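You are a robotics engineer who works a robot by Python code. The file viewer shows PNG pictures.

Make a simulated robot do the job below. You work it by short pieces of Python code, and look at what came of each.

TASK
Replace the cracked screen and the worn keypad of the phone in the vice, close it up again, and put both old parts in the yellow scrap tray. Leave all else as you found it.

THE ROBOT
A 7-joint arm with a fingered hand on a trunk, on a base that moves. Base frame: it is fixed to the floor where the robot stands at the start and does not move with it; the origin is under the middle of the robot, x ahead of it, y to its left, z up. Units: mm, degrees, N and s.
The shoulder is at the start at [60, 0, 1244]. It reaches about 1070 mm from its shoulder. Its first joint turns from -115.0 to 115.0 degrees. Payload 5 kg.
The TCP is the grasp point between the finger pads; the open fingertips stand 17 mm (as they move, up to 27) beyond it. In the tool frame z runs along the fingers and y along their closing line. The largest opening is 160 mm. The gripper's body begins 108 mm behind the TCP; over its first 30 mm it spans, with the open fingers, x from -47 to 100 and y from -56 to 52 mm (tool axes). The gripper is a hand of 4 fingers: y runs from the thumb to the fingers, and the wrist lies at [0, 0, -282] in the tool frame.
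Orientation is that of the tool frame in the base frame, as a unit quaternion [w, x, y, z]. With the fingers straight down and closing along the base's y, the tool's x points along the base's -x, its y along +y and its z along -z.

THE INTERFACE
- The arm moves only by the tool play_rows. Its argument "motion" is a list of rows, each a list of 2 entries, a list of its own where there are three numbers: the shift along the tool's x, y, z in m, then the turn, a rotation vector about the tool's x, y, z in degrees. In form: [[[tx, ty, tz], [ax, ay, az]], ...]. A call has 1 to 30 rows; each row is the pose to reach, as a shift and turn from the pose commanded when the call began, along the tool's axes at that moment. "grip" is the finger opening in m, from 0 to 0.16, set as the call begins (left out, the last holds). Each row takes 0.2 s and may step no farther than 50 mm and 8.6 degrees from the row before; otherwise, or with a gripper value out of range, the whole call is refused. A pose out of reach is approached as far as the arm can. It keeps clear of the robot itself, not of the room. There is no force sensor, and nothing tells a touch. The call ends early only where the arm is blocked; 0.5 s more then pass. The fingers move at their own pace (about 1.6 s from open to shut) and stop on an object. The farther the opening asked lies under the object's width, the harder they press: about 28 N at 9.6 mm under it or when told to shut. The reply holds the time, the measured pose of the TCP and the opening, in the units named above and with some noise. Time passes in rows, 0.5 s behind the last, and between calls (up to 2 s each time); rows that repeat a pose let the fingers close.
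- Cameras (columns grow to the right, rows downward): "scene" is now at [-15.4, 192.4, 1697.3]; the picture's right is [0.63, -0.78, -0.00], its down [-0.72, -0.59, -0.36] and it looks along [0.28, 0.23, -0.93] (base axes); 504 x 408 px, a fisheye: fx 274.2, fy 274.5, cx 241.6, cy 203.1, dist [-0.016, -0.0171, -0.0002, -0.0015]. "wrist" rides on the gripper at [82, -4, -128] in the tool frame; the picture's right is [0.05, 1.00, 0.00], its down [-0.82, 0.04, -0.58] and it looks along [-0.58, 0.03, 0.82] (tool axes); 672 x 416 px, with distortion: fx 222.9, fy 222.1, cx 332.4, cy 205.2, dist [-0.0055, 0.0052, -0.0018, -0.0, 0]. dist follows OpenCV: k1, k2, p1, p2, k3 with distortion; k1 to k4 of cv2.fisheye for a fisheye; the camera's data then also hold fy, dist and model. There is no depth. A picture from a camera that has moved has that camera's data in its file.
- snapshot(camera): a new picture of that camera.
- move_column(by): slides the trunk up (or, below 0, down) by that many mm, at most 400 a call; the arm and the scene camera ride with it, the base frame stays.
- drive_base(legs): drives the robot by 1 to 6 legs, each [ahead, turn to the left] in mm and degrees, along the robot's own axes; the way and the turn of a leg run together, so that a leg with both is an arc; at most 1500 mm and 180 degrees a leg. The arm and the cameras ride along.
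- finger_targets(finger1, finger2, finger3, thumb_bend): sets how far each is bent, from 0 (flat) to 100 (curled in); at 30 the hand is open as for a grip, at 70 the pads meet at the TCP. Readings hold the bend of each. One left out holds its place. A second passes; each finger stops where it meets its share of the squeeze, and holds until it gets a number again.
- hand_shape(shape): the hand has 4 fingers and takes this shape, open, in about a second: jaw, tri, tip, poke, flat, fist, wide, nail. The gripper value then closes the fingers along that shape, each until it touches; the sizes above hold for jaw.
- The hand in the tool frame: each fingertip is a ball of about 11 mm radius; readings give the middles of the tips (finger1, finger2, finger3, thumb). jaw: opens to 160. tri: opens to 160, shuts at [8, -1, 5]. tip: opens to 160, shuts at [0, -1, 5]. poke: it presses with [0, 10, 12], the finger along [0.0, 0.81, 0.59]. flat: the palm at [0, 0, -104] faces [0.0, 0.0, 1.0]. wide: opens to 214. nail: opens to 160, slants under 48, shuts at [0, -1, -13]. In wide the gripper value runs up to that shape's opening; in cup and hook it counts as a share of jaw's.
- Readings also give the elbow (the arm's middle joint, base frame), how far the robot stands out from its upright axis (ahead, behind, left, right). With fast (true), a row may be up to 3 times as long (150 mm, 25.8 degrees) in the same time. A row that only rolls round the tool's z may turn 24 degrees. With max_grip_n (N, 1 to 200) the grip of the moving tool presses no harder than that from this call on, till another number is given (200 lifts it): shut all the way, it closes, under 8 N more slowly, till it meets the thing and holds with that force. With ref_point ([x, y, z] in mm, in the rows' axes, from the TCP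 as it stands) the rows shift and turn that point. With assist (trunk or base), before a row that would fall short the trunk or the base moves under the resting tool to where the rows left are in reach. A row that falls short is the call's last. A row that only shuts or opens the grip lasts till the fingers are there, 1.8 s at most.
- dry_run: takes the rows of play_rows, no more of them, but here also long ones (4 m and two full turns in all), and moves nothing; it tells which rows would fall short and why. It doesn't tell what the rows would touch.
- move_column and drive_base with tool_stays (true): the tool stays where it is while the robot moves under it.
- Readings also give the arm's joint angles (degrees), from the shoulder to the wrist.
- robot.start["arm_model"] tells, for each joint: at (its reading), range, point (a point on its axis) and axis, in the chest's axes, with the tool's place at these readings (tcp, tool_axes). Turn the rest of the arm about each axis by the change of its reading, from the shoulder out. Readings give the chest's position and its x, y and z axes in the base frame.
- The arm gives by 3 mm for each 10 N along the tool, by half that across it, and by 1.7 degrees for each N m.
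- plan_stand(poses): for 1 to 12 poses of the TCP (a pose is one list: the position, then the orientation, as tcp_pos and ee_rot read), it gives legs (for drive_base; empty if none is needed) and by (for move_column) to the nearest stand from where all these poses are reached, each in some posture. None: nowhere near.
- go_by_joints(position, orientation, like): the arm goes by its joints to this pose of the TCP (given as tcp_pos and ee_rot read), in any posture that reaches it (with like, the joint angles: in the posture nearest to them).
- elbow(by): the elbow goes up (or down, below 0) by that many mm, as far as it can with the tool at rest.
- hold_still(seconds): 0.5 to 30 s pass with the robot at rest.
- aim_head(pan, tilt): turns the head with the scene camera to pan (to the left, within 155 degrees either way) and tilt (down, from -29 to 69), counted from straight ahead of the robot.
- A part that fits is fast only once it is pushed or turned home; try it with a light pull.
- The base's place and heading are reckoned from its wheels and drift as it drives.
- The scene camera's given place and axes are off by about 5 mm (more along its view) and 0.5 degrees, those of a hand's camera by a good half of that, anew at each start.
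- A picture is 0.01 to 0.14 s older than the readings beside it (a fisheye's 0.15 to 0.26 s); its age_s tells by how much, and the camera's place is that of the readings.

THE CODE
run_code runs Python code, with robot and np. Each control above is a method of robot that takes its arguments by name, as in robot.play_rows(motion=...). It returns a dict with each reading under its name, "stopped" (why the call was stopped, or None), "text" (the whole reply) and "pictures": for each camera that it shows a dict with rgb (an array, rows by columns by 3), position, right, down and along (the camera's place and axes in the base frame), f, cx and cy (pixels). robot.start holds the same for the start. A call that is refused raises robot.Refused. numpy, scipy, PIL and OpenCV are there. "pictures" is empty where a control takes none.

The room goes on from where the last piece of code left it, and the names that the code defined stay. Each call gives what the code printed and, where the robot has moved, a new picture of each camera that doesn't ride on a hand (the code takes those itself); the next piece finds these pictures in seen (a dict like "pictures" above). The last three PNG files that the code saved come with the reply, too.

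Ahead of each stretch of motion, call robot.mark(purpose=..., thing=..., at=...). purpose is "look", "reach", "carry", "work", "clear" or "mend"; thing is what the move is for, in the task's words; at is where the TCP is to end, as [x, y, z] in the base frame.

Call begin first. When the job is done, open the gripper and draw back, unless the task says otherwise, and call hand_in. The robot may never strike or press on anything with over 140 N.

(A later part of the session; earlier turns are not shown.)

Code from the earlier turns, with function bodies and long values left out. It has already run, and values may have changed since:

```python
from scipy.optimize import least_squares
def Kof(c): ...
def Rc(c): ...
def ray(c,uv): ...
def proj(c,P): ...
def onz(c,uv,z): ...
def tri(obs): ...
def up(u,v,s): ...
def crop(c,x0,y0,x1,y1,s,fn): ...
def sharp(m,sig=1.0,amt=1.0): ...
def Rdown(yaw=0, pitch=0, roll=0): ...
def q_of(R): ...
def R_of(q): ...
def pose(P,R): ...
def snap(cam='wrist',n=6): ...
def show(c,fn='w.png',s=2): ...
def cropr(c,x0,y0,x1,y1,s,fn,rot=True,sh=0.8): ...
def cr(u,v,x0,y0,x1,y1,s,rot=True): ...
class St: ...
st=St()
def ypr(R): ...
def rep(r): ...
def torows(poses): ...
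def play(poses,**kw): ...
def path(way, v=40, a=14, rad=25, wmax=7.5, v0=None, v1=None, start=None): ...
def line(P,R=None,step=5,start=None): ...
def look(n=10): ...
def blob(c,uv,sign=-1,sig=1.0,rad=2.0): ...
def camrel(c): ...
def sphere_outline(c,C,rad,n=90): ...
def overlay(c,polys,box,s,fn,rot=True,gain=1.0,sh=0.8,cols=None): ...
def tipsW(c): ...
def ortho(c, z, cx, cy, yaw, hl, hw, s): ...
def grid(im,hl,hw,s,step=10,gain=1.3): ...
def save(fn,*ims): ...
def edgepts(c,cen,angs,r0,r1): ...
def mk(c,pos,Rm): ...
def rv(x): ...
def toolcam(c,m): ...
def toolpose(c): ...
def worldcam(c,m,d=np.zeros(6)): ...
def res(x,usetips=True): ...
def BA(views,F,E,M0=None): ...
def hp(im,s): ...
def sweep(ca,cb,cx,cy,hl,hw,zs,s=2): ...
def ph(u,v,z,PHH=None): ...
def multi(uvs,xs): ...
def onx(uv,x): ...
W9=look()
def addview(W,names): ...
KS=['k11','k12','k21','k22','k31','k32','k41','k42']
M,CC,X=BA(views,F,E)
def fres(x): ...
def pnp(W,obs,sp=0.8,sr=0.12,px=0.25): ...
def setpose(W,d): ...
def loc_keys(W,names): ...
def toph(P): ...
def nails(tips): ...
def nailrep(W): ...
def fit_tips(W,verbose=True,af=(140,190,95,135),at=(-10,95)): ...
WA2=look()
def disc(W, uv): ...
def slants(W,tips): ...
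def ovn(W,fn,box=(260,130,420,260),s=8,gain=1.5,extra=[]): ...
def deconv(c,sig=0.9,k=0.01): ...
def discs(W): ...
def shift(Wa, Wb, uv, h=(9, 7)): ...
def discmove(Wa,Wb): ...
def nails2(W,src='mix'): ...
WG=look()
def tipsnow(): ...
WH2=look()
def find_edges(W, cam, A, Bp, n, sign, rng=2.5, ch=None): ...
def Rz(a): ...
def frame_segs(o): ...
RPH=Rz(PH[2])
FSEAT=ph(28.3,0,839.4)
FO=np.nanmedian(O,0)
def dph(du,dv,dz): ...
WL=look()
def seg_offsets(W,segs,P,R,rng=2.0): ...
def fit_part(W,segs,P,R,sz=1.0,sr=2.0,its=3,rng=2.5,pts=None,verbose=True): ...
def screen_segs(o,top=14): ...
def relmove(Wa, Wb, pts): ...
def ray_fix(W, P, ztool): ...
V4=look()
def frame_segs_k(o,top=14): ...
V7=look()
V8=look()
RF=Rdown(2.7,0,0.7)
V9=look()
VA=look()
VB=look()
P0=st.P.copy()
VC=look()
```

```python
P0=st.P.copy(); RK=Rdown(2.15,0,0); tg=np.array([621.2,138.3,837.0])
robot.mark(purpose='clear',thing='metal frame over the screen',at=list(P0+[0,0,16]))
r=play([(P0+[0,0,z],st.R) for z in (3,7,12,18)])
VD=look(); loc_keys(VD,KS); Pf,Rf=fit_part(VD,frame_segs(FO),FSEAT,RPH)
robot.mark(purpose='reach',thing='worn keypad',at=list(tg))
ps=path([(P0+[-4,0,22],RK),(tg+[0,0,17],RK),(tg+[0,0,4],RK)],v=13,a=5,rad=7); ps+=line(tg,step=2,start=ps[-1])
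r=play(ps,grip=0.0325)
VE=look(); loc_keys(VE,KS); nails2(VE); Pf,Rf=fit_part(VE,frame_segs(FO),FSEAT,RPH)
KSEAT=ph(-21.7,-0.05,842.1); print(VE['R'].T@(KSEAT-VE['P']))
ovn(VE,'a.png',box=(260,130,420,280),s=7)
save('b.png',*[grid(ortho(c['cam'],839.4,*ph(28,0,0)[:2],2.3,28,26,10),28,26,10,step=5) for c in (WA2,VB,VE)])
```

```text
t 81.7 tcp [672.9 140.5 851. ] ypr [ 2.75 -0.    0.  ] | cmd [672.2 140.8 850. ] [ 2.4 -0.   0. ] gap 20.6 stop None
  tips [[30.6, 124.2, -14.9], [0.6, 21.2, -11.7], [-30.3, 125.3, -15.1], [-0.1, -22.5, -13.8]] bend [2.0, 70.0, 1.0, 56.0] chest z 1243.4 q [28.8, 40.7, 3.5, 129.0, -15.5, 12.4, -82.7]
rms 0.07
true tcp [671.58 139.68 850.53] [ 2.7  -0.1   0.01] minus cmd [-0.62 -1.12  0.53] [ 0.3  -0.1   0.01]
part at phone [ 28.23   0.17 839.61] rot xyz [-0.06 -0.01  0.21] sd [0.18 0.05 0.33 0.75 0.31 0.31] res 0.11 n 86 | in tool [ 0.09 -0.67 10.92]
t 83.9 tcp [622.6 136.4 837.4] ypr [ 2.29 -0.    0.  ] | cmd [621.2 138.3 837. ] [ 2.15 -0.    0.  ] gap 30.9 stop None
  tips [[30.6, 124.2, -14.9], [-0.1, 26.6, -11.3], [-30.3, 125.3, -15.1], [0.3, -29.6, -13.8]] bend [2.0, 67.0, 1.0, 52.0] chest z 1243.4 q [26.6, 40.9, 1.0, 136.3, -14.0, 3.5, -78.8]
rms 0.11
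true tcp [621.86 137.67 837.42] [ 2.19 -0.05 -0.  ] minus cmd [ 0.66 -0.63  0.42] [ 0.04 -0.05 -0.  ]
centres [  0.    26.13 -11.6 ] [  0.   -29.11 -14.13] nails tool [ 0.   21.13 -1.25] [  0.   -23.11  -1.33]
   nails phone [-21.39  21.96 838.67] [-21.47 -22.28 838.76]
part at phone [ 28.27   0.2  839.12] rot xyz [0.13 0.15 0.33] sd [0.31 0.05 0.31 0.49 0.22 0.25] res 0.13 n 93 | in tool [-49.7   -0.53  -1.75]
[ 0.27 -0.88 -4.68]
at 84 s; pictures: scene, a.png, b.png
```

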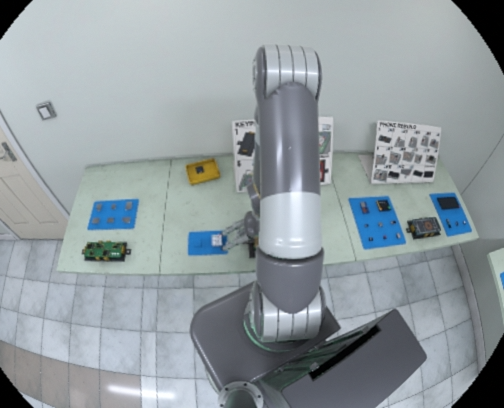

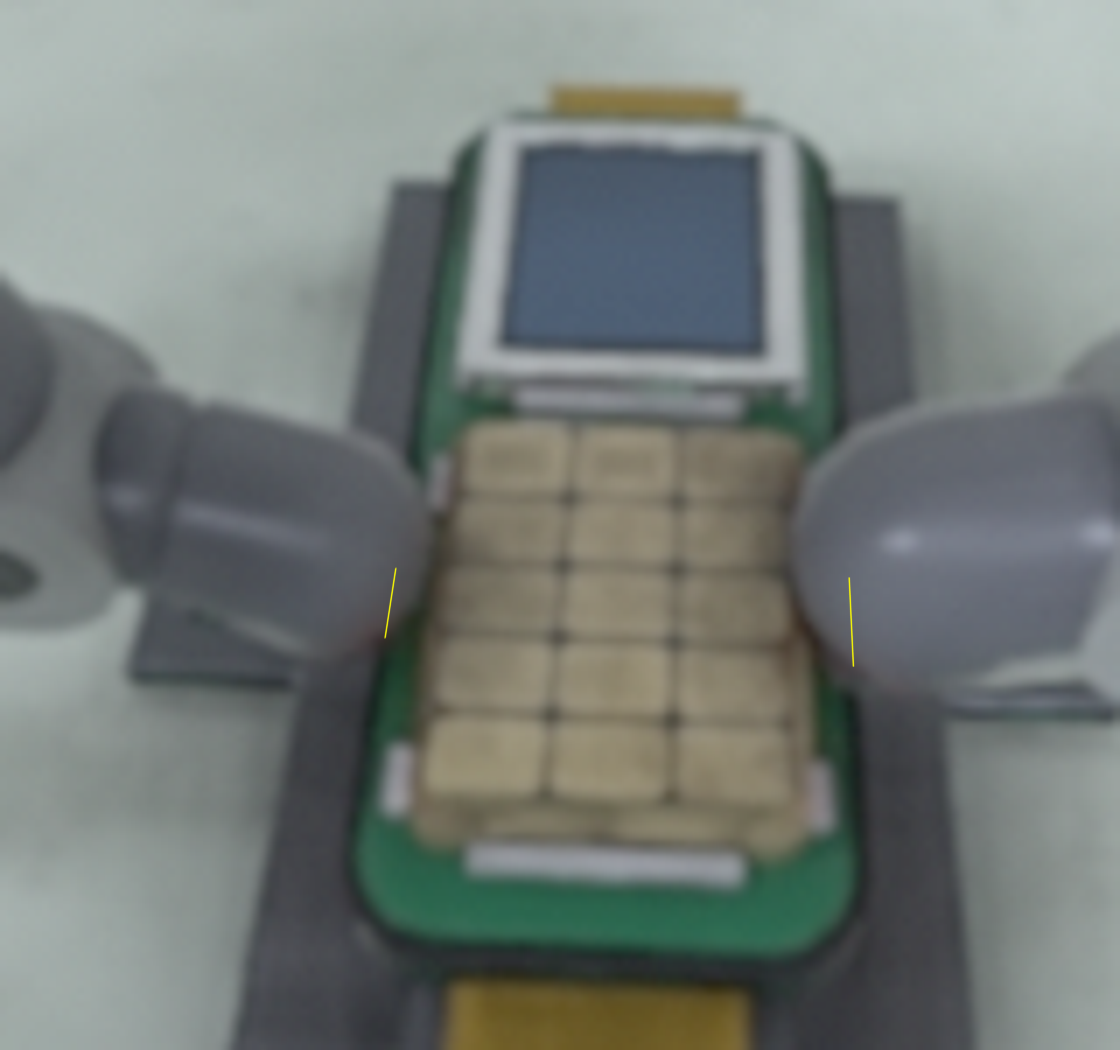

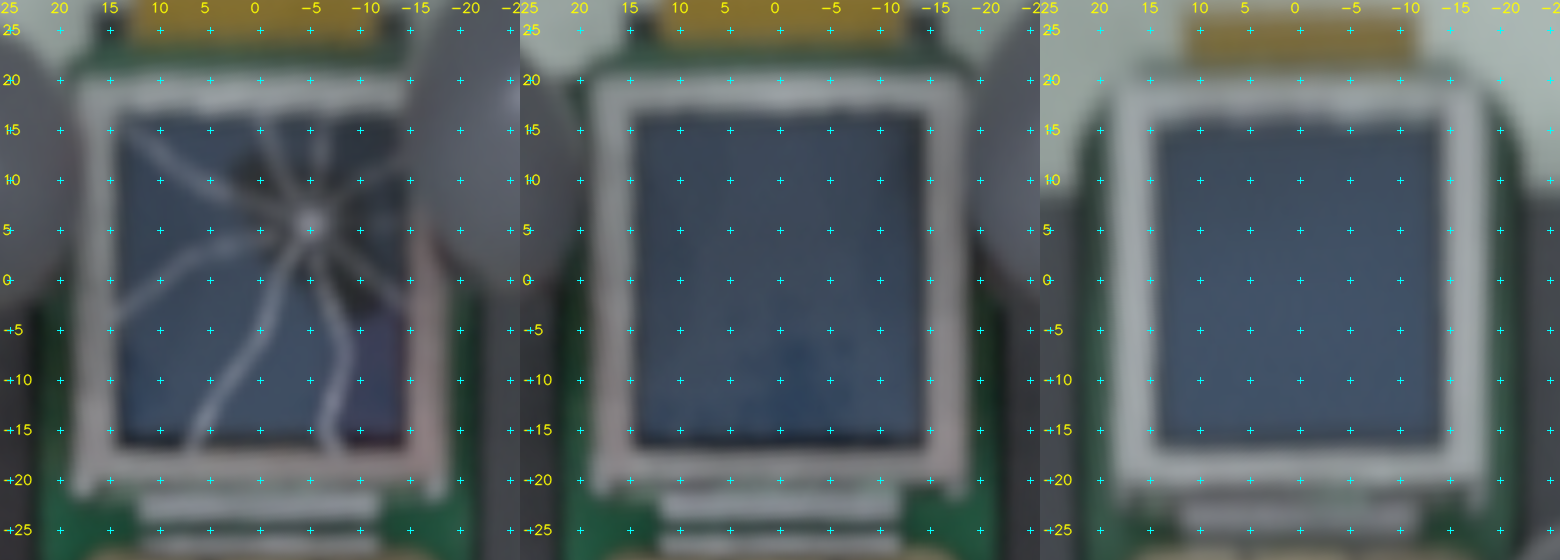

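```python
P1=st.P+[0,0,-0.8]
r=play([(P1,st.R)]*3,grip=0.0,max_grip_n=9)
VF=look(); loc_keys(VF,KS); nails2(VF)
robot.mark(purpose='work',thing='worn keypad',at=list(st.P+[0,0,14]))
P0=st.P.copy()
r=play([(P0+[0,0,z],st.R) for z in (0.8,2,3.5,6,9,14)])
VG=look(); setpose(VG,np.zeros(6)); nails2(VG); ovn(VG,'a.png',box=(260,130,420,280),s=7)
print([np.round(blob(VG,proj(VF['cam'],X[n])[0],-1,rad=3)-proj(VF['cam'],X[n])[0],1) for n in KS])
```

```text
t 85.6 tcp [622.1 136.7 837. ] ypr [ 2.29 -0.   -0.11] | cmd [621.2 138.3 836.2] [ 2.15 -0.    0.  ] gap 26.3 stop None
  tips [[30.6, 101.3, 1.7], [0.0, 24.5, -11.3], [-30.0, 100.1, 2.2], [-1.4, -26.1, -13.6]] bend [22.0, 69.0, 22.0, 54.0] chest z 1243.4 q [26.4, 40.9, 0.9, 136.4, -13.9, 3.3, -78.6]
rms 0.17
true tcp [621.43 137.84 837.05] [ 2.25 -0.04 -0.09] minus cmd [ 0.23 -0.46  0.85] [ 0.1  -0.04 -0.09]
centres [  0.   24.5 -11.3] [  0.  -26.1 -13.6] nails tool [ 0.   19.5  -0.95] [  0.  -20.1  -0.8]
   nails phone [-21.83  20.51 837.97] [-21.86 -19.09 837.88]
t 87.2 tcp [619.4 137.6 851.2] ypr [ 2.29 -0.    0.  ] | cmd [621.2 138.3 850.2] [ 2.15 -0.    0.  ] gap 25.7 stop None
  tips [[30.1, 98.5, 3.0], [0.0, 22.8, -12.1], [-30.4, 98.2, 4.5], [-1.4, -26.1, -13.6]] bend [24.0, 69.0, 24.0, 54.0] chest z 1243.4 q [27.3, 38.6, 1.6, 137.3, -14.5, 4.9, -79.2]
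true tcp [618.95 137.3  850.92] [ 2.18 -0.05 -0.02] minus cmd [-2.25 -1.    0.72] [ 0.03 -0.05 -0.02]
centres [  0.    22.57 -12.16] [  0.   -26.01 -13.98] nails tool [ 0.   17.57 -1.81] [  0.   -20.01  -1.18]
   nails phone [-24.31  18.14 852.73] [-24.39 -19.44 852.1 ]
[array([-0.3,  0. ]), array([-0.4, -0.2]), array([-0.3, -0.1]), array([-0.6, -0.3]), array([-0.1,  0.1]), array([-0.4,  0.1]), array([-0.2,  0.1]), array([-0.3, -0.2])]
at 87 s; pictures: scene, a.png
```

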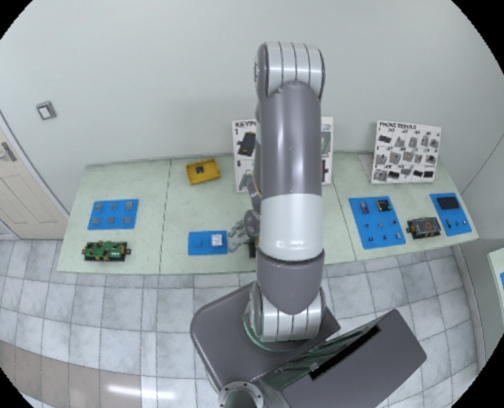

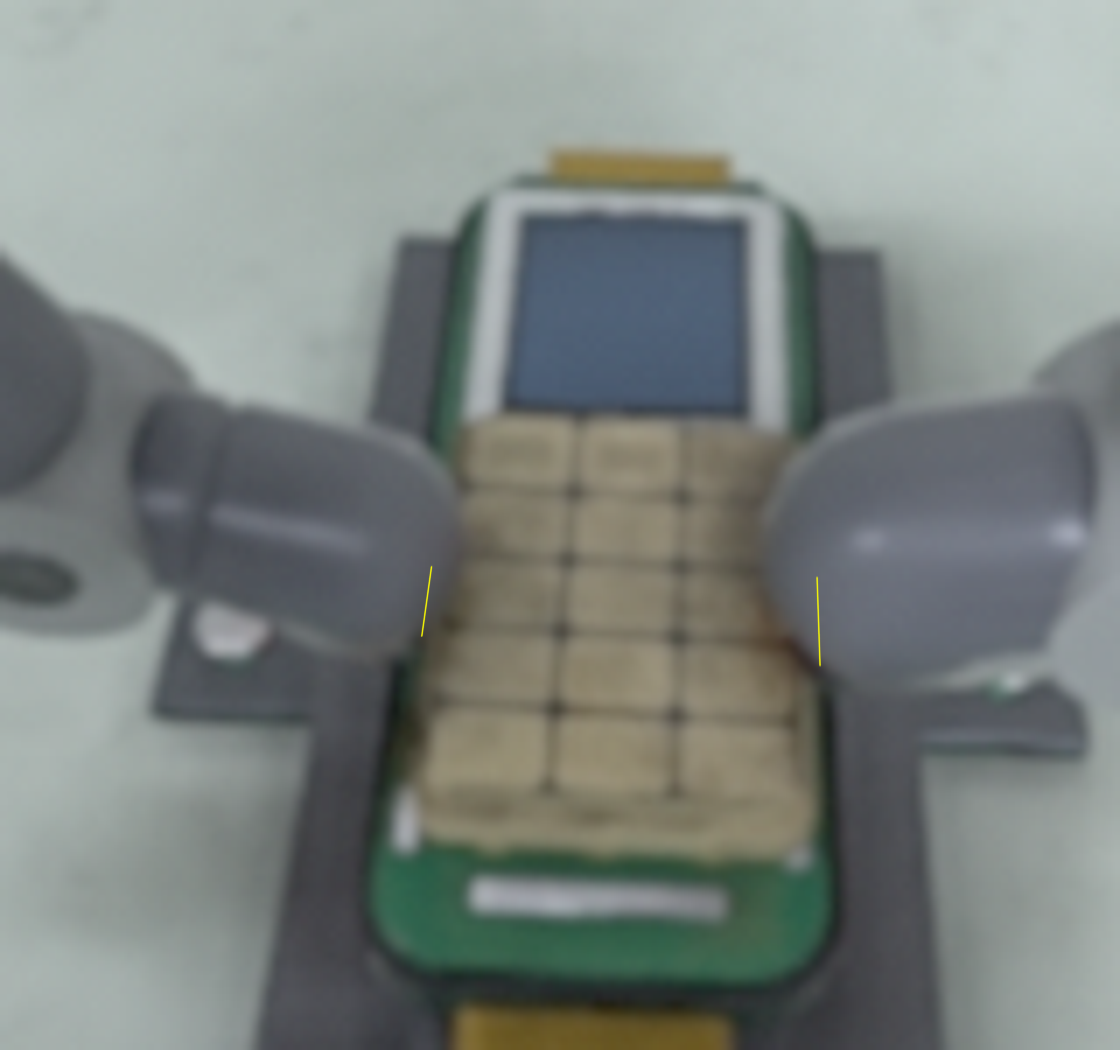

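```python
RT=Rdown(17,3,9); tg=np.array([956.5,370.5,808.6])
ps=path([(st.P+[0,0,32],None),((830,345,885),Rdown(14,2,6)),(tg+[-2,-1,62],RT),(tg+[0,0,10],RT)],v=44,a=12,rad=40,v1=5); ps+=line(tg,step=3.4,start=ps[-1])
print(len(ps),robot.dry_run(motion=torows(ps))['text'])
robot.mark(purpose='carry',thing='worn keypad',at=list(tg))
r=play(ps)
VH=look(); setpose(VH,np.zeros(6)); overlay(VH,[],(200,100,480,280),4,'a.png',gain=1.3)
```

```text
17 every row is in reach
fingertips at the last pose, as now bent (base frame): [[899.0, 454.0, 818.0], [950.0, 390.0, 824.0], [956.0, 472.0, 821.0], [965.0, 344.0, 818.0]]
t 91.2 tcp [957.5 370.4 809. ] ypr [17.21  2.87  8.97] | cmd [956.5 370.5 808.6] [17.  3.  9.] gap 26.0 stop None
  tips [[30.1, 98.5, 3.0], [0.5, 24.2, -11.5], [-30.4, 98.2, 4.5], [-1.4, -26.1, -13.6]] bend [24.0, 69.0, 24.0, 54.0] chest z 1243.8 q [18.1, 74.0, 14.3, 58.2, -20.7, 53.7, -104.6]
true tcp [956.88 370.61 809.19] [17.18  2.91  8.97] minus cmd [0.38 0.11 0.59] [ 0.18 -0.09 -0.03]
at 91 s; pictures: scene, a.png
```

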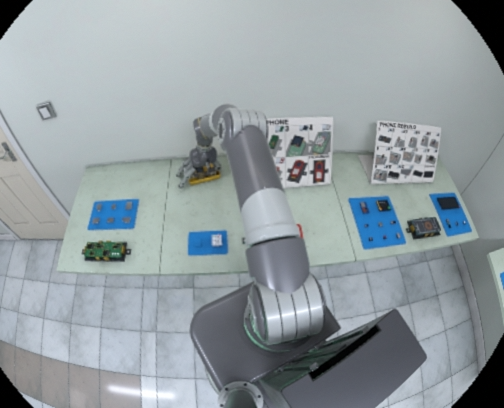

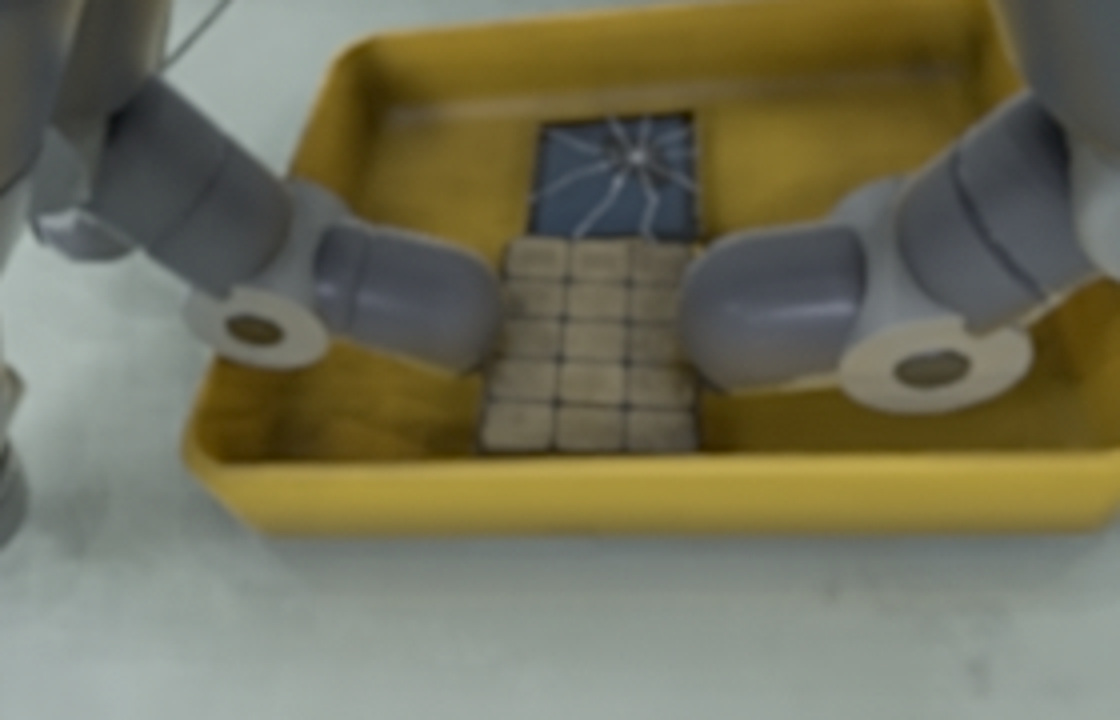

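```python
robot.mark(purpose='clear',thing='worn keypad',at=list(st.P+[0,0,50]))
r=play([(st.P+[0,0,-0.8],st.R)]*2,grip=0.033)
VI=look(); overlay(VI,[],(200,100,480,280),4,'b.png',gain=1.3)
RK=Rdown(2.15,0,0); tg=np.array([641.0,293.4,826.5])
ps=path([(st.P+[0,0,62],None),((680,303,872),RK),(tg+[0,0,22],RK),(tg,RK)],v=44,a=13,rad=30,v1=2)
robot.mark(purpose='reach',thing='new keypad',at=[641.0,293.4,812.6])
r=play(ps)
VJ=look(); setpose(VJ,np.zeros(6)); nails2(VJ); ovn(VJ,'a.png',box=(240,110,430,260),s=7,gain=1.2)
```

```text
t 92.7 tcp [956.5 370.8 807.7] ypr [17.21  2.87  8.97] | cmd [956.5 370.5 807.8] [17.  3.  9.] gap 32.6 stop None
  tips [[29.8, 113.2, -6.4], [0.0, 26.4, -10.6], [-29.3, 112.9, -5.4], [-0.1, -28.8, -14.1]] bend [12.0, 67.0, 11.0, 52.0] chest z 1243.7 q [18.1, 74.2, 14.3, 58.2, -20.6, 53.5, -104.6]
t 95.6 tcp [639.7 292.1 824.9] ypr [ 2.06  0.11 -0.  ] | cmd [641.  293.4 826.5] [ 2.15 -0.    0.  ] gap 32.6 stop None
  tips [[29.9, 125.3, -14.8], [0.0, 26.4, -10.6], [-30.2, 122.3, -11.2], [-0.1, -28.8, -14.1]] bend [1.0, 67.0, 3.0, 52.0] chest z 1244.4 q [4.1, 45.0, 1.5, 127.1, -10.0, 9.1, -62.6]
true tcp [639.66 291.97 824.17] [2.05 0.09 0.04] minus cmd [-1.34 -1.43 -2.33] [-0.1   0.09  0.04]
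centres [  0.    26.24 -10.47] [  0.   -28.71 -13.68] nails tool [ 0.   21.24 -0.12] [  0.   -22.71  -0.88]
   nails phone [  2.64 175.54 824.3 ] [  2.46 131.59 825.03]
at 96 s; pictures: scene, b.png, a.png
```

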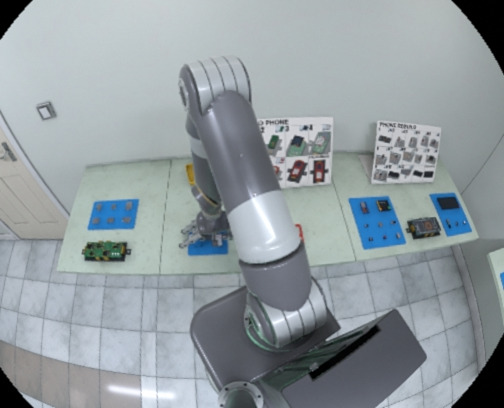

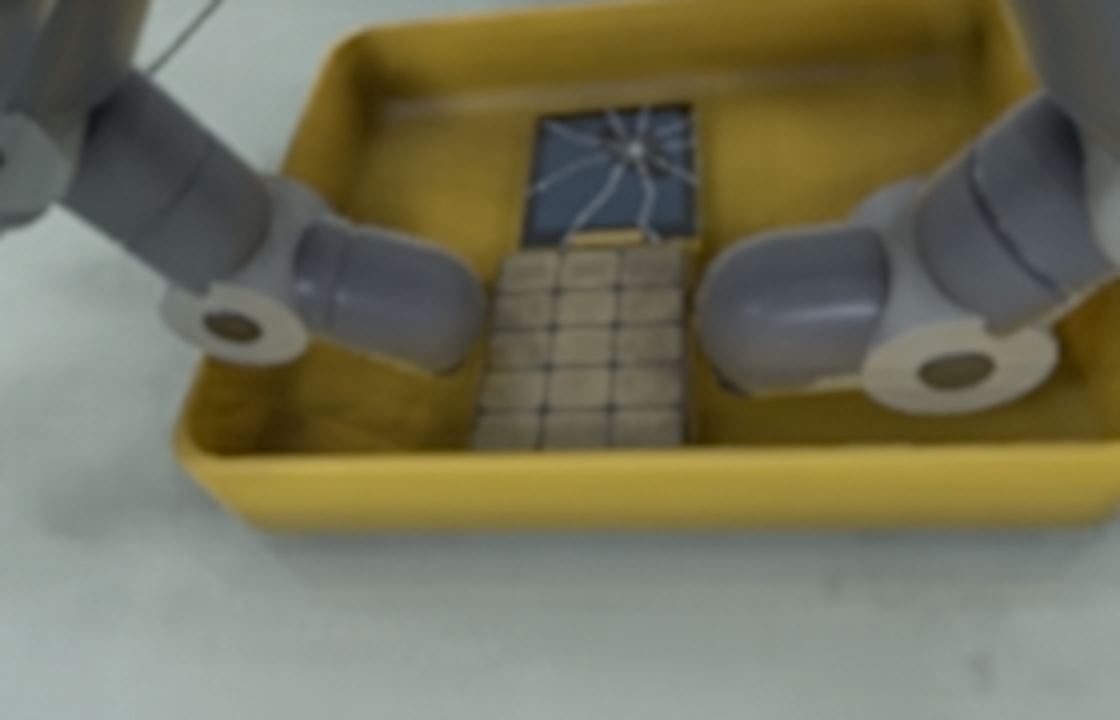

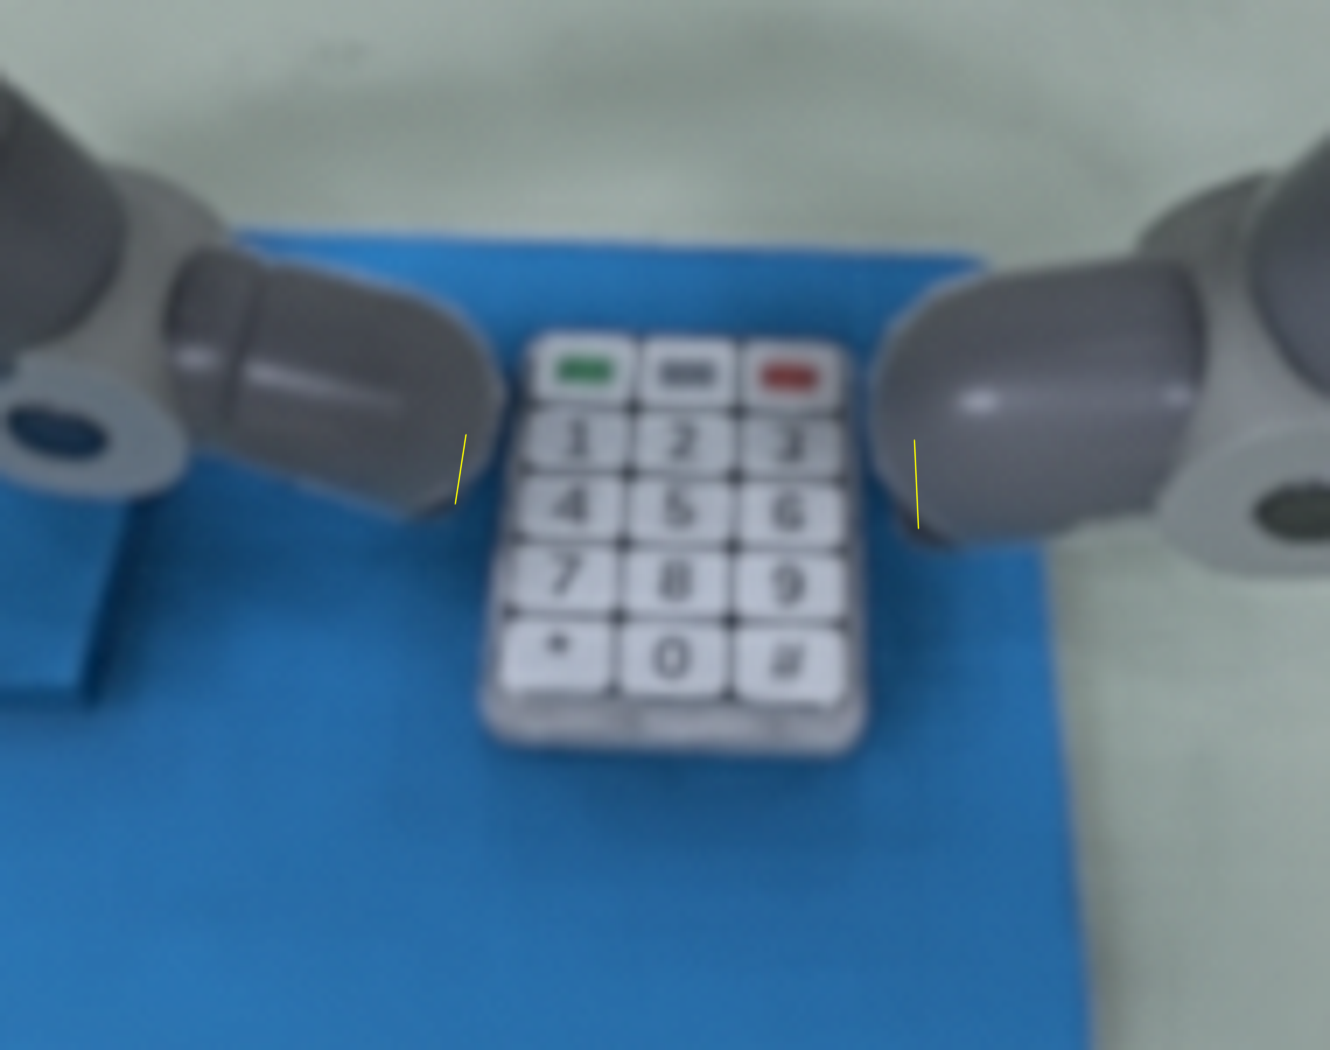

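```python
KM={n:RPH.T@(X[n]-KSEAT) for n in KS}; print(KM)
def fit_keys(W,P,R,sz=1.0,sr=0.5,rad=2.5,names=KS,verbose=True):
    pts=[(KM[n],blob(W,proj(W['cam'],P+R@KM[n])[0],-1,rad=rad)) for n in names]
    return fit_part(W,[],P,R,sz=sz,sr=sr,its=1,pts=pts,verbose=verbose)+(pts,)
PK0=np.array([640.9,292.5,817.8])
Pk,Rk,pts=fit_keys(VJ,PK0,RPH,sz=2,sr=0.2); print(Pk)
# triangulate with the earlier side views
for W in (W9,WH2,WL,V4,VE):
    try:
        _,_,p2=fit_keys(W,Pk,Rk,rad=1.5,verbose=False,sz=2)
        T=np.array([tri([(VJ['cam'],a[1]),(W['cam'],b[1])])[0]-Rk@a[0] for a,b in zip(pts,p2)]); print(np.median(T,0),T[:,2])
    except Exception as e: print(e)
print(VE['R'].T@(KSEAT-VE['P'])); fit_keys(VE,KSEAT,RPH,sz=2,sr=0.2);
```

```text
{'k11': array([11.  ,  5.33,  0.05]), 'k12': array([11.2 , -5.38, -0.02]), 'k21': array([3.07, 5.47, 0.01]), 'k22': array([ 3.04, -5.41, -0.12]), 'k31': array([-4.91,  5.48,  0.05]), 'k32': array([-4.95, -5.45, -0.05]), 'k41': array([-13.05,   5.38,  -0.07]), 'k42': array([-13.2 ,  -5.29,   0.11])}
part at phone [  3.31 154.17 818.71] rot xyz [-0.02 -0.01  0.18] sd [0.46 0.08 0.79 0.2  0.2  0.39] res 0.12 n 16 | in tool [-0.75 -0.12  5.46]
[640.42 291.88 818.71]
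[640.94 291.92 817.88] [817.66 818.14 817.88 818.12 817.74 817.87 817.97 817.77]
[640.91 291.89 817.75] [817.56 817.8  817.77 817.82 817.71 817.6  817.73 817.82]
[640.91 291.96 818.08] [817.85 819.99 819.76 818.11 818.06 819.61 817.89 817.97]
[640.91 291.91 817.99] [819.91 817.97 819.59 818.01 819.   817.77 817.83 817.73]
[640.77 291.87 817.82] [820.37 817.87 820.54 817.77 816.95 817.61 820.43 817.52]
[ 0.27 -0.88 -4.68]
part at phone [-21.84  -0.05 842.35] rot xyz [-0.    0.04  0.02] sd [0.43 0.06 0.68 0.2  0.2  0.28] res 0.11 n 16 | in tool [ 0.41 -0.88 -4.93]
at 96 s; pictures: none, as the robot has not moved
```

```python
Pk=np.array([640.9,291.9,817.9])
r=play(line(st.P+np.array([0.1,0.4,-12.0]),step=3))
VK=look(); setpose(VK,np.zeros(6))
def loc_newkeys(W,P,R):
    c=worldcam(W,M); d=np.zeros(6)
    for it in range(2):
        obs=[(P+R@KM[n],blob(W,proj(worldcam(W,M,d),P+R@KM[n])[0],-1,rad=2.5 if it==0 else 1.5)) for n in KS]
        d,e=pnp(W,obs+EXTRA(W,d))
    print('rms',round(e,2)); setpose(W,d)
MATP2=[onz(VJ['cam'],cr(u,v,240,110,430,260,7),z)[0] for u,v,z in ((982,265,801.5),(85,700,809.5))]
EXTRA=lambda W,d: relmove(VJ,W,MATP2[1:])
loc_newkeys(VK,Pk,Rk); nails2(VK); zt=VK['R'].T@(Pk-VK['P']); print(zt); fit_keys(VK,Pk,Rk,sz=2,sr=0.2)
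ovn(VK,'a.png',box=(240,110,430,260),s=7,gain=1.2)
```

```text
t 96.9 tcp [642.2 291.9 814. ] ypr [ 2.06 -0.    0.  ] | cmd [641.1 293.8 814.5] [ 2.15 -0.    0.  ] gap 32.6 stop None
  tips [[29.9, 125.3, -14.8], [0.0, 26.4, -10.6], [-30.2, 122.3, -11.2], [-0.1, -28.8, -14.1]] bend [1.0, 67.0, 3.0, 52.0] chest z 1244.3 q [4.1, 46.8, 1.4, 126.2, -9.9, 8.1, -62.3]
true tcp [642.18 291.33 813.32] [2.01 0.02 0.03] minus cmd [ 1.08 -2.47 -1.18] [-0.14  0.02  0.03]
rms 0.12
true tcp [641.47 292.05 813.33] [2.03 0.01 0.04] minus cmd [ 0.37 -1.75 -1.17] [-0.12  0.01  0.04]
centres [  0.   26.4 -10.6] [  0.  -28.8 -14.1] nails tool [ 0.   21.4  -0.25] [  0.  -22.8  -1.3]
   nails phone [  4.47 175.7  813.59] [  4.26 131.5  814.61]
[ 0.58 -0.13 -4.57]
part at phone [  3.5  154.16 818.37] rot xyz [-0.02  0.01  0.2 ] sd [0.43 0.07 0.69 0.2  0.2  0.33] res 0.12 n 16 | in tool [ 0.87 -0.14 -5.04]
at 97 s; pictures: scene, a.png
```

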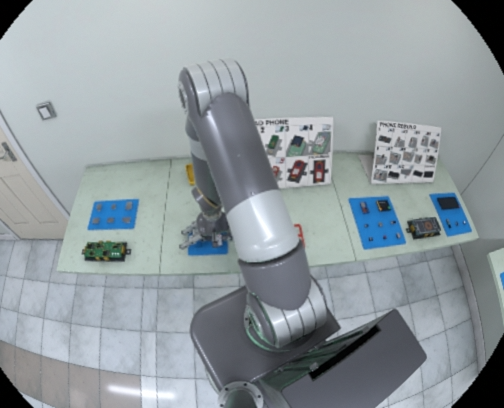

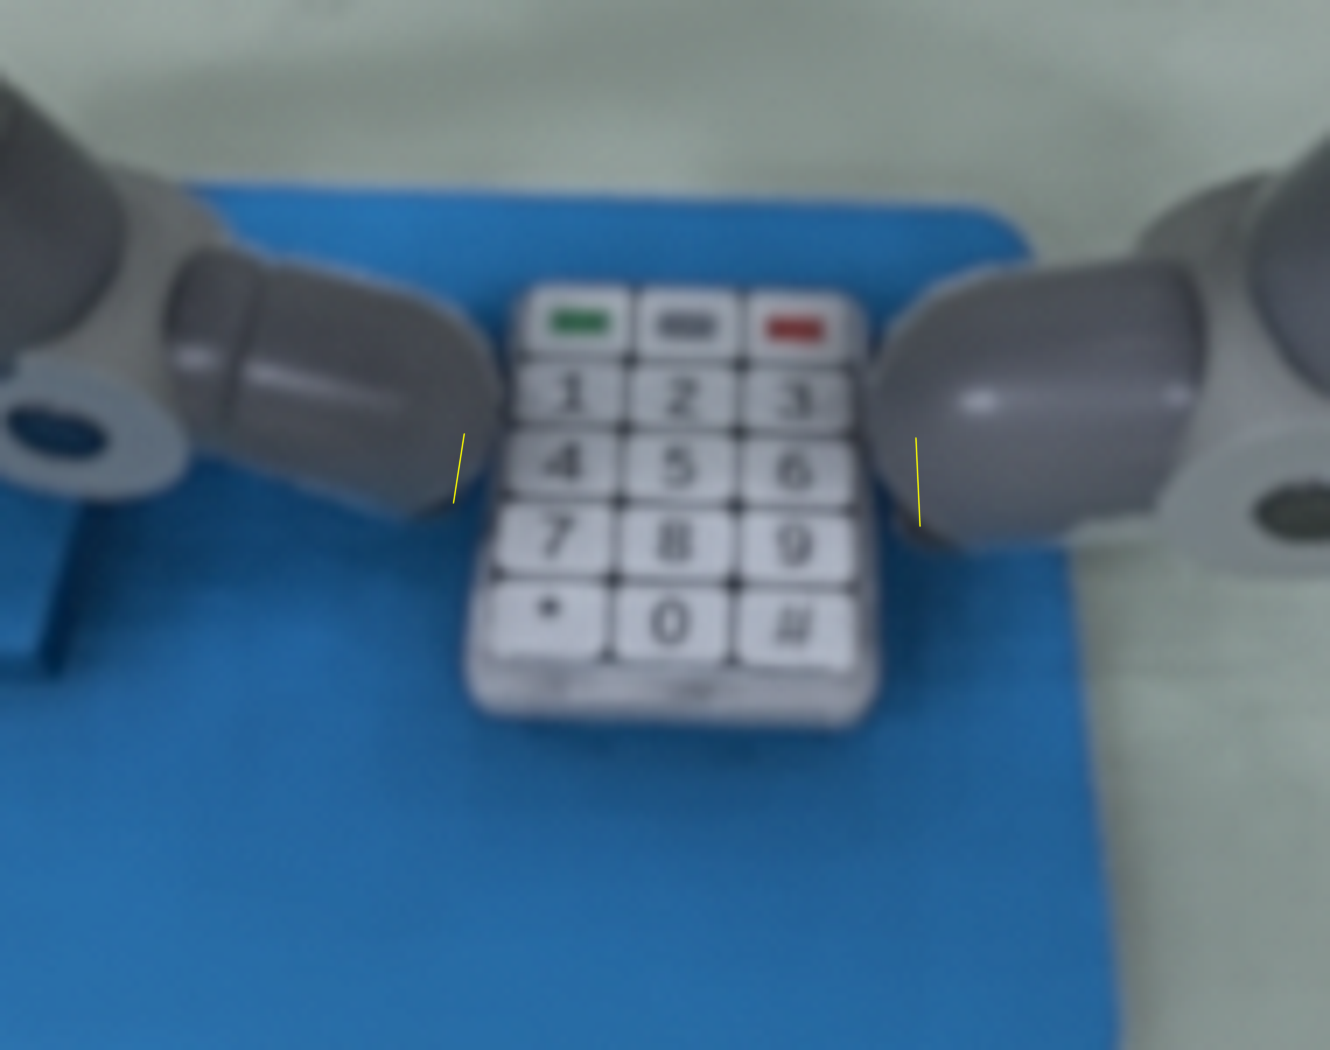

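```python
P1=st.P+[0,0.3,-0.8]
r=play([(P1,st.R)]*3,grip=0.0,max_grip_n=9)
VL=look(); setpose(VL,np.zeros(6)); P_,R_,_=fit_keys(VL,VL['P']+VL['R']@np.array([0.5,-0.6,-5]),Rk,sz=0.7,sr=0.7,rad=3)
KT=(VL['R'].T@(P_-VL['P']),VL['R'].T@R_)
P0=st.P.copy(); tg=KSEAT+[0,0,8]-RK@KT[0]+np.array([-0.4,0.7,0])
robot.mark(purpose='carry',thing='new keypad',at=list(tg-[0,0,8]))
r=play([(P0+[0,0,z],st.R) for z in (1.5,4,8,14)])
VM=look(); setpose(VM,np.zeros(6)); P_,R_,_=fit_keys(VM,VM['P']+VM['R']@KT[0],VM['R']@KT[1],sz=0.7,sr=0.7)
KT2=(VM['R'].T@(P_-VM['P']),VM['R'].T@R_)
held=np.abs(VM['rgb'][165:205,315:352].astype(float)-VL['rgb'][165:205,315:352]).mean(); print(held)
if np.linalg.norm(KT2[0]-KT[0])<1.6 and held<14 and st.last['finger_gap']>22:
    KT=KT2
    r=play(path([(P0+[0,0,50],None),(tg+[0,0,18],RK),(tg,RK)],v=32,a=10,rad=22,v1=1.5))
    VN=look(); setpose(VN,np.zeros(6)); nails2(VN); ovn(VN,'a.png',box=(260,130,420,280),s=7)
else: nails2(VM); ovn(VM,'a.png')
```

```text
t 98.6 tcp [642.  293.4 814.6] ypr [2.18 0.12 0.23] | cmd [641.1 294.1 813.7] [ 2.15 -0.    0.  ] gap 24.9 stop None
  tips [[29.6, 101.8, 1.4], [-0.7, 22.1, -12.0], [-30.3, 101.0, 1.4], [0.1, -27.2, -13.8]] bend [21.0, 70.0, 22.0, 53.0] chest z 1244.3 q [4.1, 46.7, 1.5, 126.1, -9.9, 8.1, -62.3]
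true tcp [641.92 293.66 813.83] [2.13 0.11 0.2 ] minus cmd [ 0.82 -0.44  0.13] [-0.02  0.11  0.2 ]
part at phone [  3.74 153.53 818.99] rot xyz [ 0.43 -0.01 -0.68] sd [0.35 0.06 0.57 0.74 0.56 0.36] res 0.1 n 16 | in tool [ 1.12 -2.34 -5.16]
t 99.9 tcp [640.6 293.5 826.7] ypr [2.18 0.12 0.11] | cmd [641.1 294.1 827.7] [ 2.15 -0.    0.  ] gap 24.7 stop None
  tips [[30.1, 96.1, 3.9], [-0.7, 22.1, -12.0], [-29.7, 95.2, 3.8], [0.1, -27.2, -13.8]] bend [26.0, 70.0, 26.0, 53.0] chest z 1244.3 q [4.2, 44.5, 1.7, 127.1, -10.4, 9.7, -62.6]
true tcp [640.88 293.13 826.7 ] [2.06 0.07 0.14] minus cmd [-0.22 -0.97 -1.  ] [-0.09  0.07  0.14]
part at phone [  2.57 153.03 831.99] rot xyz [ 0.66  0.22 -0.79] sd [0.36 0.07 0.57 0.66 0.56 0.38] res 0.07 n 16 | in tool [ 1.23 -2.36 -5.29]
2.0849099099099098
t 102.2 tcp [620.9 141.4 845.8] ypr [ 2.06 -0.   -0.23] | cmd [622.25 139.86 844.94] [ 2.15 -0.    0.  ] gap 24.7 stop None
  tips [[30.1, 96.1, 3.9], [-0.7, 22.1, -12.0], [-29.7, 95.2, 3.8], [0.1, -27.2, -13.8]] bend [26.0, 70.0, 26.0, 53.0] chest z 1244.3 q [26.1, 39.7, 1.3, 136.8, -18.3, 4.2, -74.1]
true tcp [621.56 141.21 845.59] [ 2.11 -0.   -0.27] minus cmd [-0.69  1.35  0.65] [-0.04 -0.   -0.27]
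centres [  0.    21.99 -12.45] [  0.  -27.2 -13.8] nails tool [ 0.   16.99 -2.1 ] [  0.  -21.2  -1. ]
   nails phone [-21.52  21.38 847.61] [-21.65 -16.81 846.69]
at 102 s; pictures: scene, a.png
```

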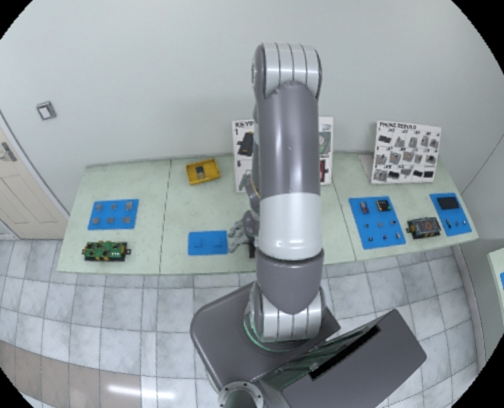

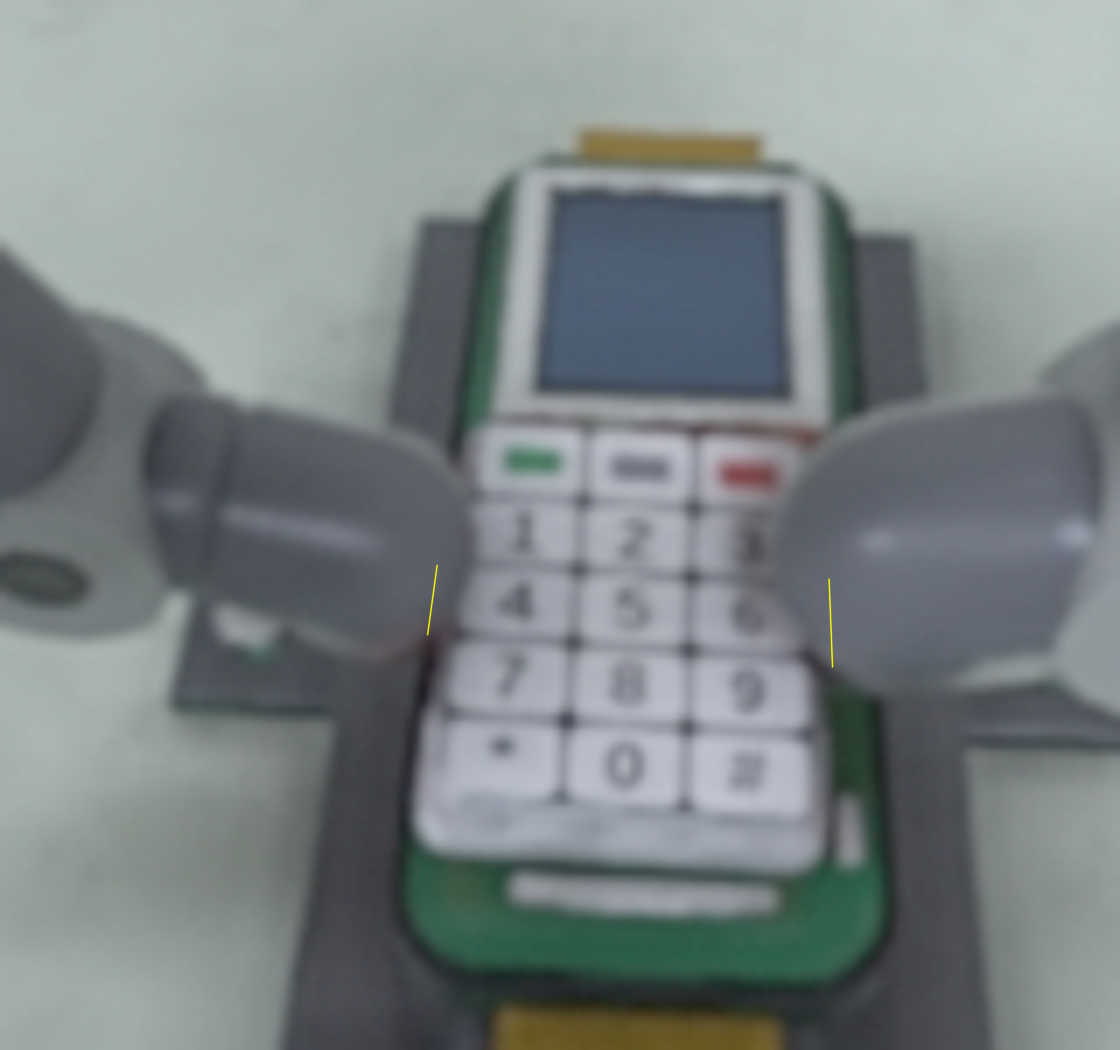

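```python
def relmove2(Wa,Wb,pts,h=4.0):
    obs=[]
    for Q in pts:
        a=ortho(Wa['cam'],Q[2],Q[0],Q[1],0,h,h,3); a=(a-a.mean())/a.std()
        def f(x):
            b=ortho(Wb['cam'],Q[2],Q[0]+x[0],Q[1]+x[1],0,h,h,3); return ((b-b.mean())/b.std()-a).ravel()
        x0=min(([dx,dy] for dx in (-1.5,0,1.5) for dy in (-1.5,0,1.5)),key=lambda x:(f(x)**2).sum())
        s=least_squares(f,np.array(x0,float),jac=lambda x:np.stack([(f(x+d)-f(x-d))/0.4 for d in np.eye(2)*0.2],1))
        obs.append((np.array(Q),proj(Wb['cam'],np.array(Q)+[s.x[0],s.x[1],0])[0]))
    return obs
# gold jaw height from two earlier views
gz=sweep(VE['cam'],W9['cam'],*ph(-62,-10,0)[:2],9,9,np.arange(822,836,0.25),s=3); print(gz)
STAT=[ph(44.7,14.7,839.4),ph(44.7,-14.7,839.4),ph(11.5,14.7,839.4),ph(11.5,-14.7,839.4),ph(-51,19,835.3),ph(-51,-19,835.3),ph(-47.5,12,836.8),ph(-47.5,-12,836.8),
      ph(-66,12,gz[0]),ph(-66,-12,gz[0]),X['vFL'],X['vFR'],ph(-72,38,805.8),ph(-72,-38,805.8)]
def loc_static(W,ref,idx=None):
    setpose_q(W,np.zeros(6)); pts=[STAT[i] for i in (idx or range(len(STAT)))]
    for it in range(2):
        obs=relmove2(ref,W,pts); d,e=pnp(W,obs); setpose_q(W,d)
    print('rms',round(e,2),np.round([np.linalg.norm(proj(W['cam'],o[0])[0]-o[1]) for o in obs],1)); setpose(W,d)
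def setpose_q(W,d):
    W['cam']=worldcam(W,M,d); P,R=toolpose(W); W['P']=P+d[:3]; W['R']=rv(d[3:])@R
T7_=dict(V7); print(V7['P']); loc_static(T7_,VE,[4,5,6,7,8,9,10,11,12,13])
loc_static(VN,VE,[0,1,4,5,8,9,10,11,12,13])
P_,R_,_=fit_keys(VN,VN['P']+VN['R']@KT[0],VN['R']@KT[1],sz=0.7,sr=0.7); print(ray_fix(VN,P_,-4.8))
```

```text
(np.float64(824.5), np.float64(0.77))
[623.03 137.13 848.2 ]
rms 0.2 [0.2 0.3 0.1 0.2 0.5 0.3 0.1 0.1 0.5 0.2]
true tcp [623.01 137.16 848.41] [ 2.24  0.06 -0.96] minus cmd [ 0.61 -0.44  0.61] [0.09 0.06 0.04]
rms 0.18 [0.1 0.1 0.2 0.4 0.3 0.4 0.1 0.2 0.4 0.1]
true tcp [621.49 141.28 844.75] [ 2.11  0.04 -0.26] minus cmd [-0.76  1.42 -0.18] [-0.04  0.04 -0.26]
part at phone [-22.86   2.11 850.06] rot xyz [ 0.63  0.34 -0.55] sd [0.35 0.06 0.56 0.69 0.55 0.35] res 0.08 n 16 | in tool [ 1.2  -2.37 -5.29]
(array([ 0.89, -2.36, -4.8 ]), array([-22.55,   2.11, 849.56]))
at 102 s; pictures: none, as the robot has not moved
```

```python
KT=(np.array([0.95,-2.36,-4.9]),VN['R'].T@R_)
RK2=Rdown(2.75,0,-0.2); P0=st.P.copy()
r=play([(P0+dph(0.2,-0.9,-1.5),Rdown(2.5,0,-0.1)),(P0+dph(0.35,-1.45,-3.3),RK2),(P0+dph(0.35,-1.5,-4.5),RK2),(P0+dph(0.35,-1.5,-4.7),RK2)])
VO=look(); loc_static(VO,VE,[0,1,2,3,4,5,8,9,10,11,12,13])
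P_,R_,_=fit_keys(VO,VO['P']+VO['R']@KT[0],VO['R']@KT[1],sz=0.7,sr=0.7); print(ray_fix(VO,P_,-4.9))
overlay(VO,[],(270,130,410,270),8,'a.png',gain=1.2)
```

```text
t 103.1 tcp [624.5 137.4 841.5] ypr [ 2.64 -0.01 -0.23] | cmd [622.66 138.38 840.24] [ 2.75 -0.   -0.2 ] gap 24.7 stop None
  tips [[30.1, 96.1, 3.9], [-0.7, 22.1, -12.0], [-29.7, 95.2, 3.8], [0.1, -27.2, -13.8]] bend [26.0, 70.0, 26.0, 53.0] chest z 1244.3 q [26.5, 40.5, 1.2, 136.2, -18.7, 3.9, -74.5]
rms 0.09 [0.1 0.1 0.1 0.1 0.1 0.2 0.1 0.2 0.1 0.1 0.2 0.1]
true tcp [623.92 138.13 840.3 ] [ 2.62  0.08 -0.24] minus cmd [ 1.26 -0.25  0.07] [-0.13  0.08 -0.04]
part at phone [-20.35  -1.15 845.27] rot xyz [ 0.86  0.3  -0.01] sd [0.35 0.07 0.56 0.64 0.54 0.37] res 0.11 n 16 | in tool [ 1.01 -2.37 -4.96]
(array([ 0.97, -2.36, -4.9 ]), array([-20.31,  -1.15, 845.21]))
at 103 s; pictures: scene, a.png
```

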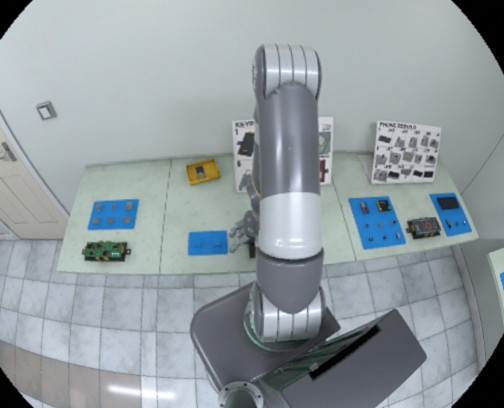

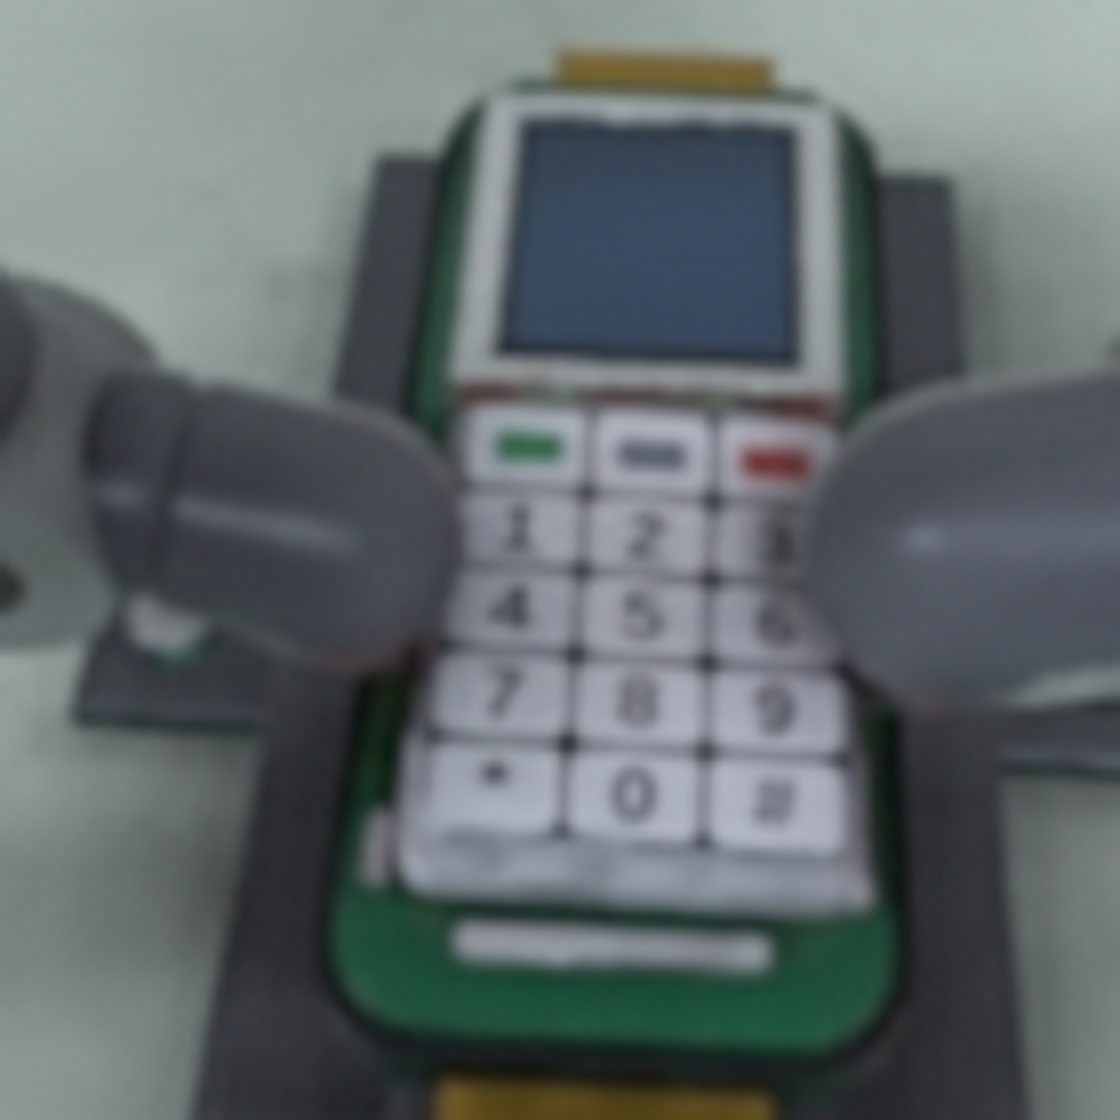

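```python
P0=st.P.copy(); RK2=Rdown(2.75,0,-0.6)
r=play([(P0+dph(-0.5,0.6,-0.4),RK2),(P0+dph(-0.9,1.15,-0.9),RK2),(P0+dph(-0.9,1.15,-1.1),RK2)])
VP=look(); loc_static(VP,VE,[0,1,2,3,4,5,8,9,10,11,12,13])
P_,R_,_=fit_keys(VP,VP['P']+VP['R']@KT[0],VP['R']@KT[1],sz=0.7,sr=0.7); print(ray_fix(VP,P_,-4.9))
```

```text
t 104.1 tcp [622.7 139.9 838.1] ypr [ 2.52 -0.02 -0.8 ] | cmd [621.71 139.49 839.14] [ 2.75 -0.   -0.6 ] gap 24.3 stop None
  tips [[30.4, 95.3, 4.1], [-0.6, 23.1, -11.3], [-30.8, 93.9, 4.0], [0.1, -27.2, -13.8]] bend [27.0, 69.0, 27.0, 53.0] chest z 1244.3 q [24.9, 40.8, 0.1, 136.4, -18.3, 3.4, -73.7]
rms 0.14 [0.1 0.2 0.1 0.1 0.3 0.2 0.1 0.  0.2 0.1 0.4 0.3]
true tcp [621.98 139.29 838.07] [ 2.6   0.   -0.78] minus cmd [ 0.27 -0.2  -1.07] [-0.15  0.   -0.18]
part at phone [-22.27   0.67 843.03] rot xyz [-0.04  0.46  0.07] sd [0.34 0.06 0.54 0.61 0.52 0.31] res 0.13 n 16 | in tool [ 1.04 -1.84 -4.94]
(array([ 1.02, -1.84, -4.9 ]), array([-22.25,   0.67, 842.99]))
at 104 s; pictures: scene
```

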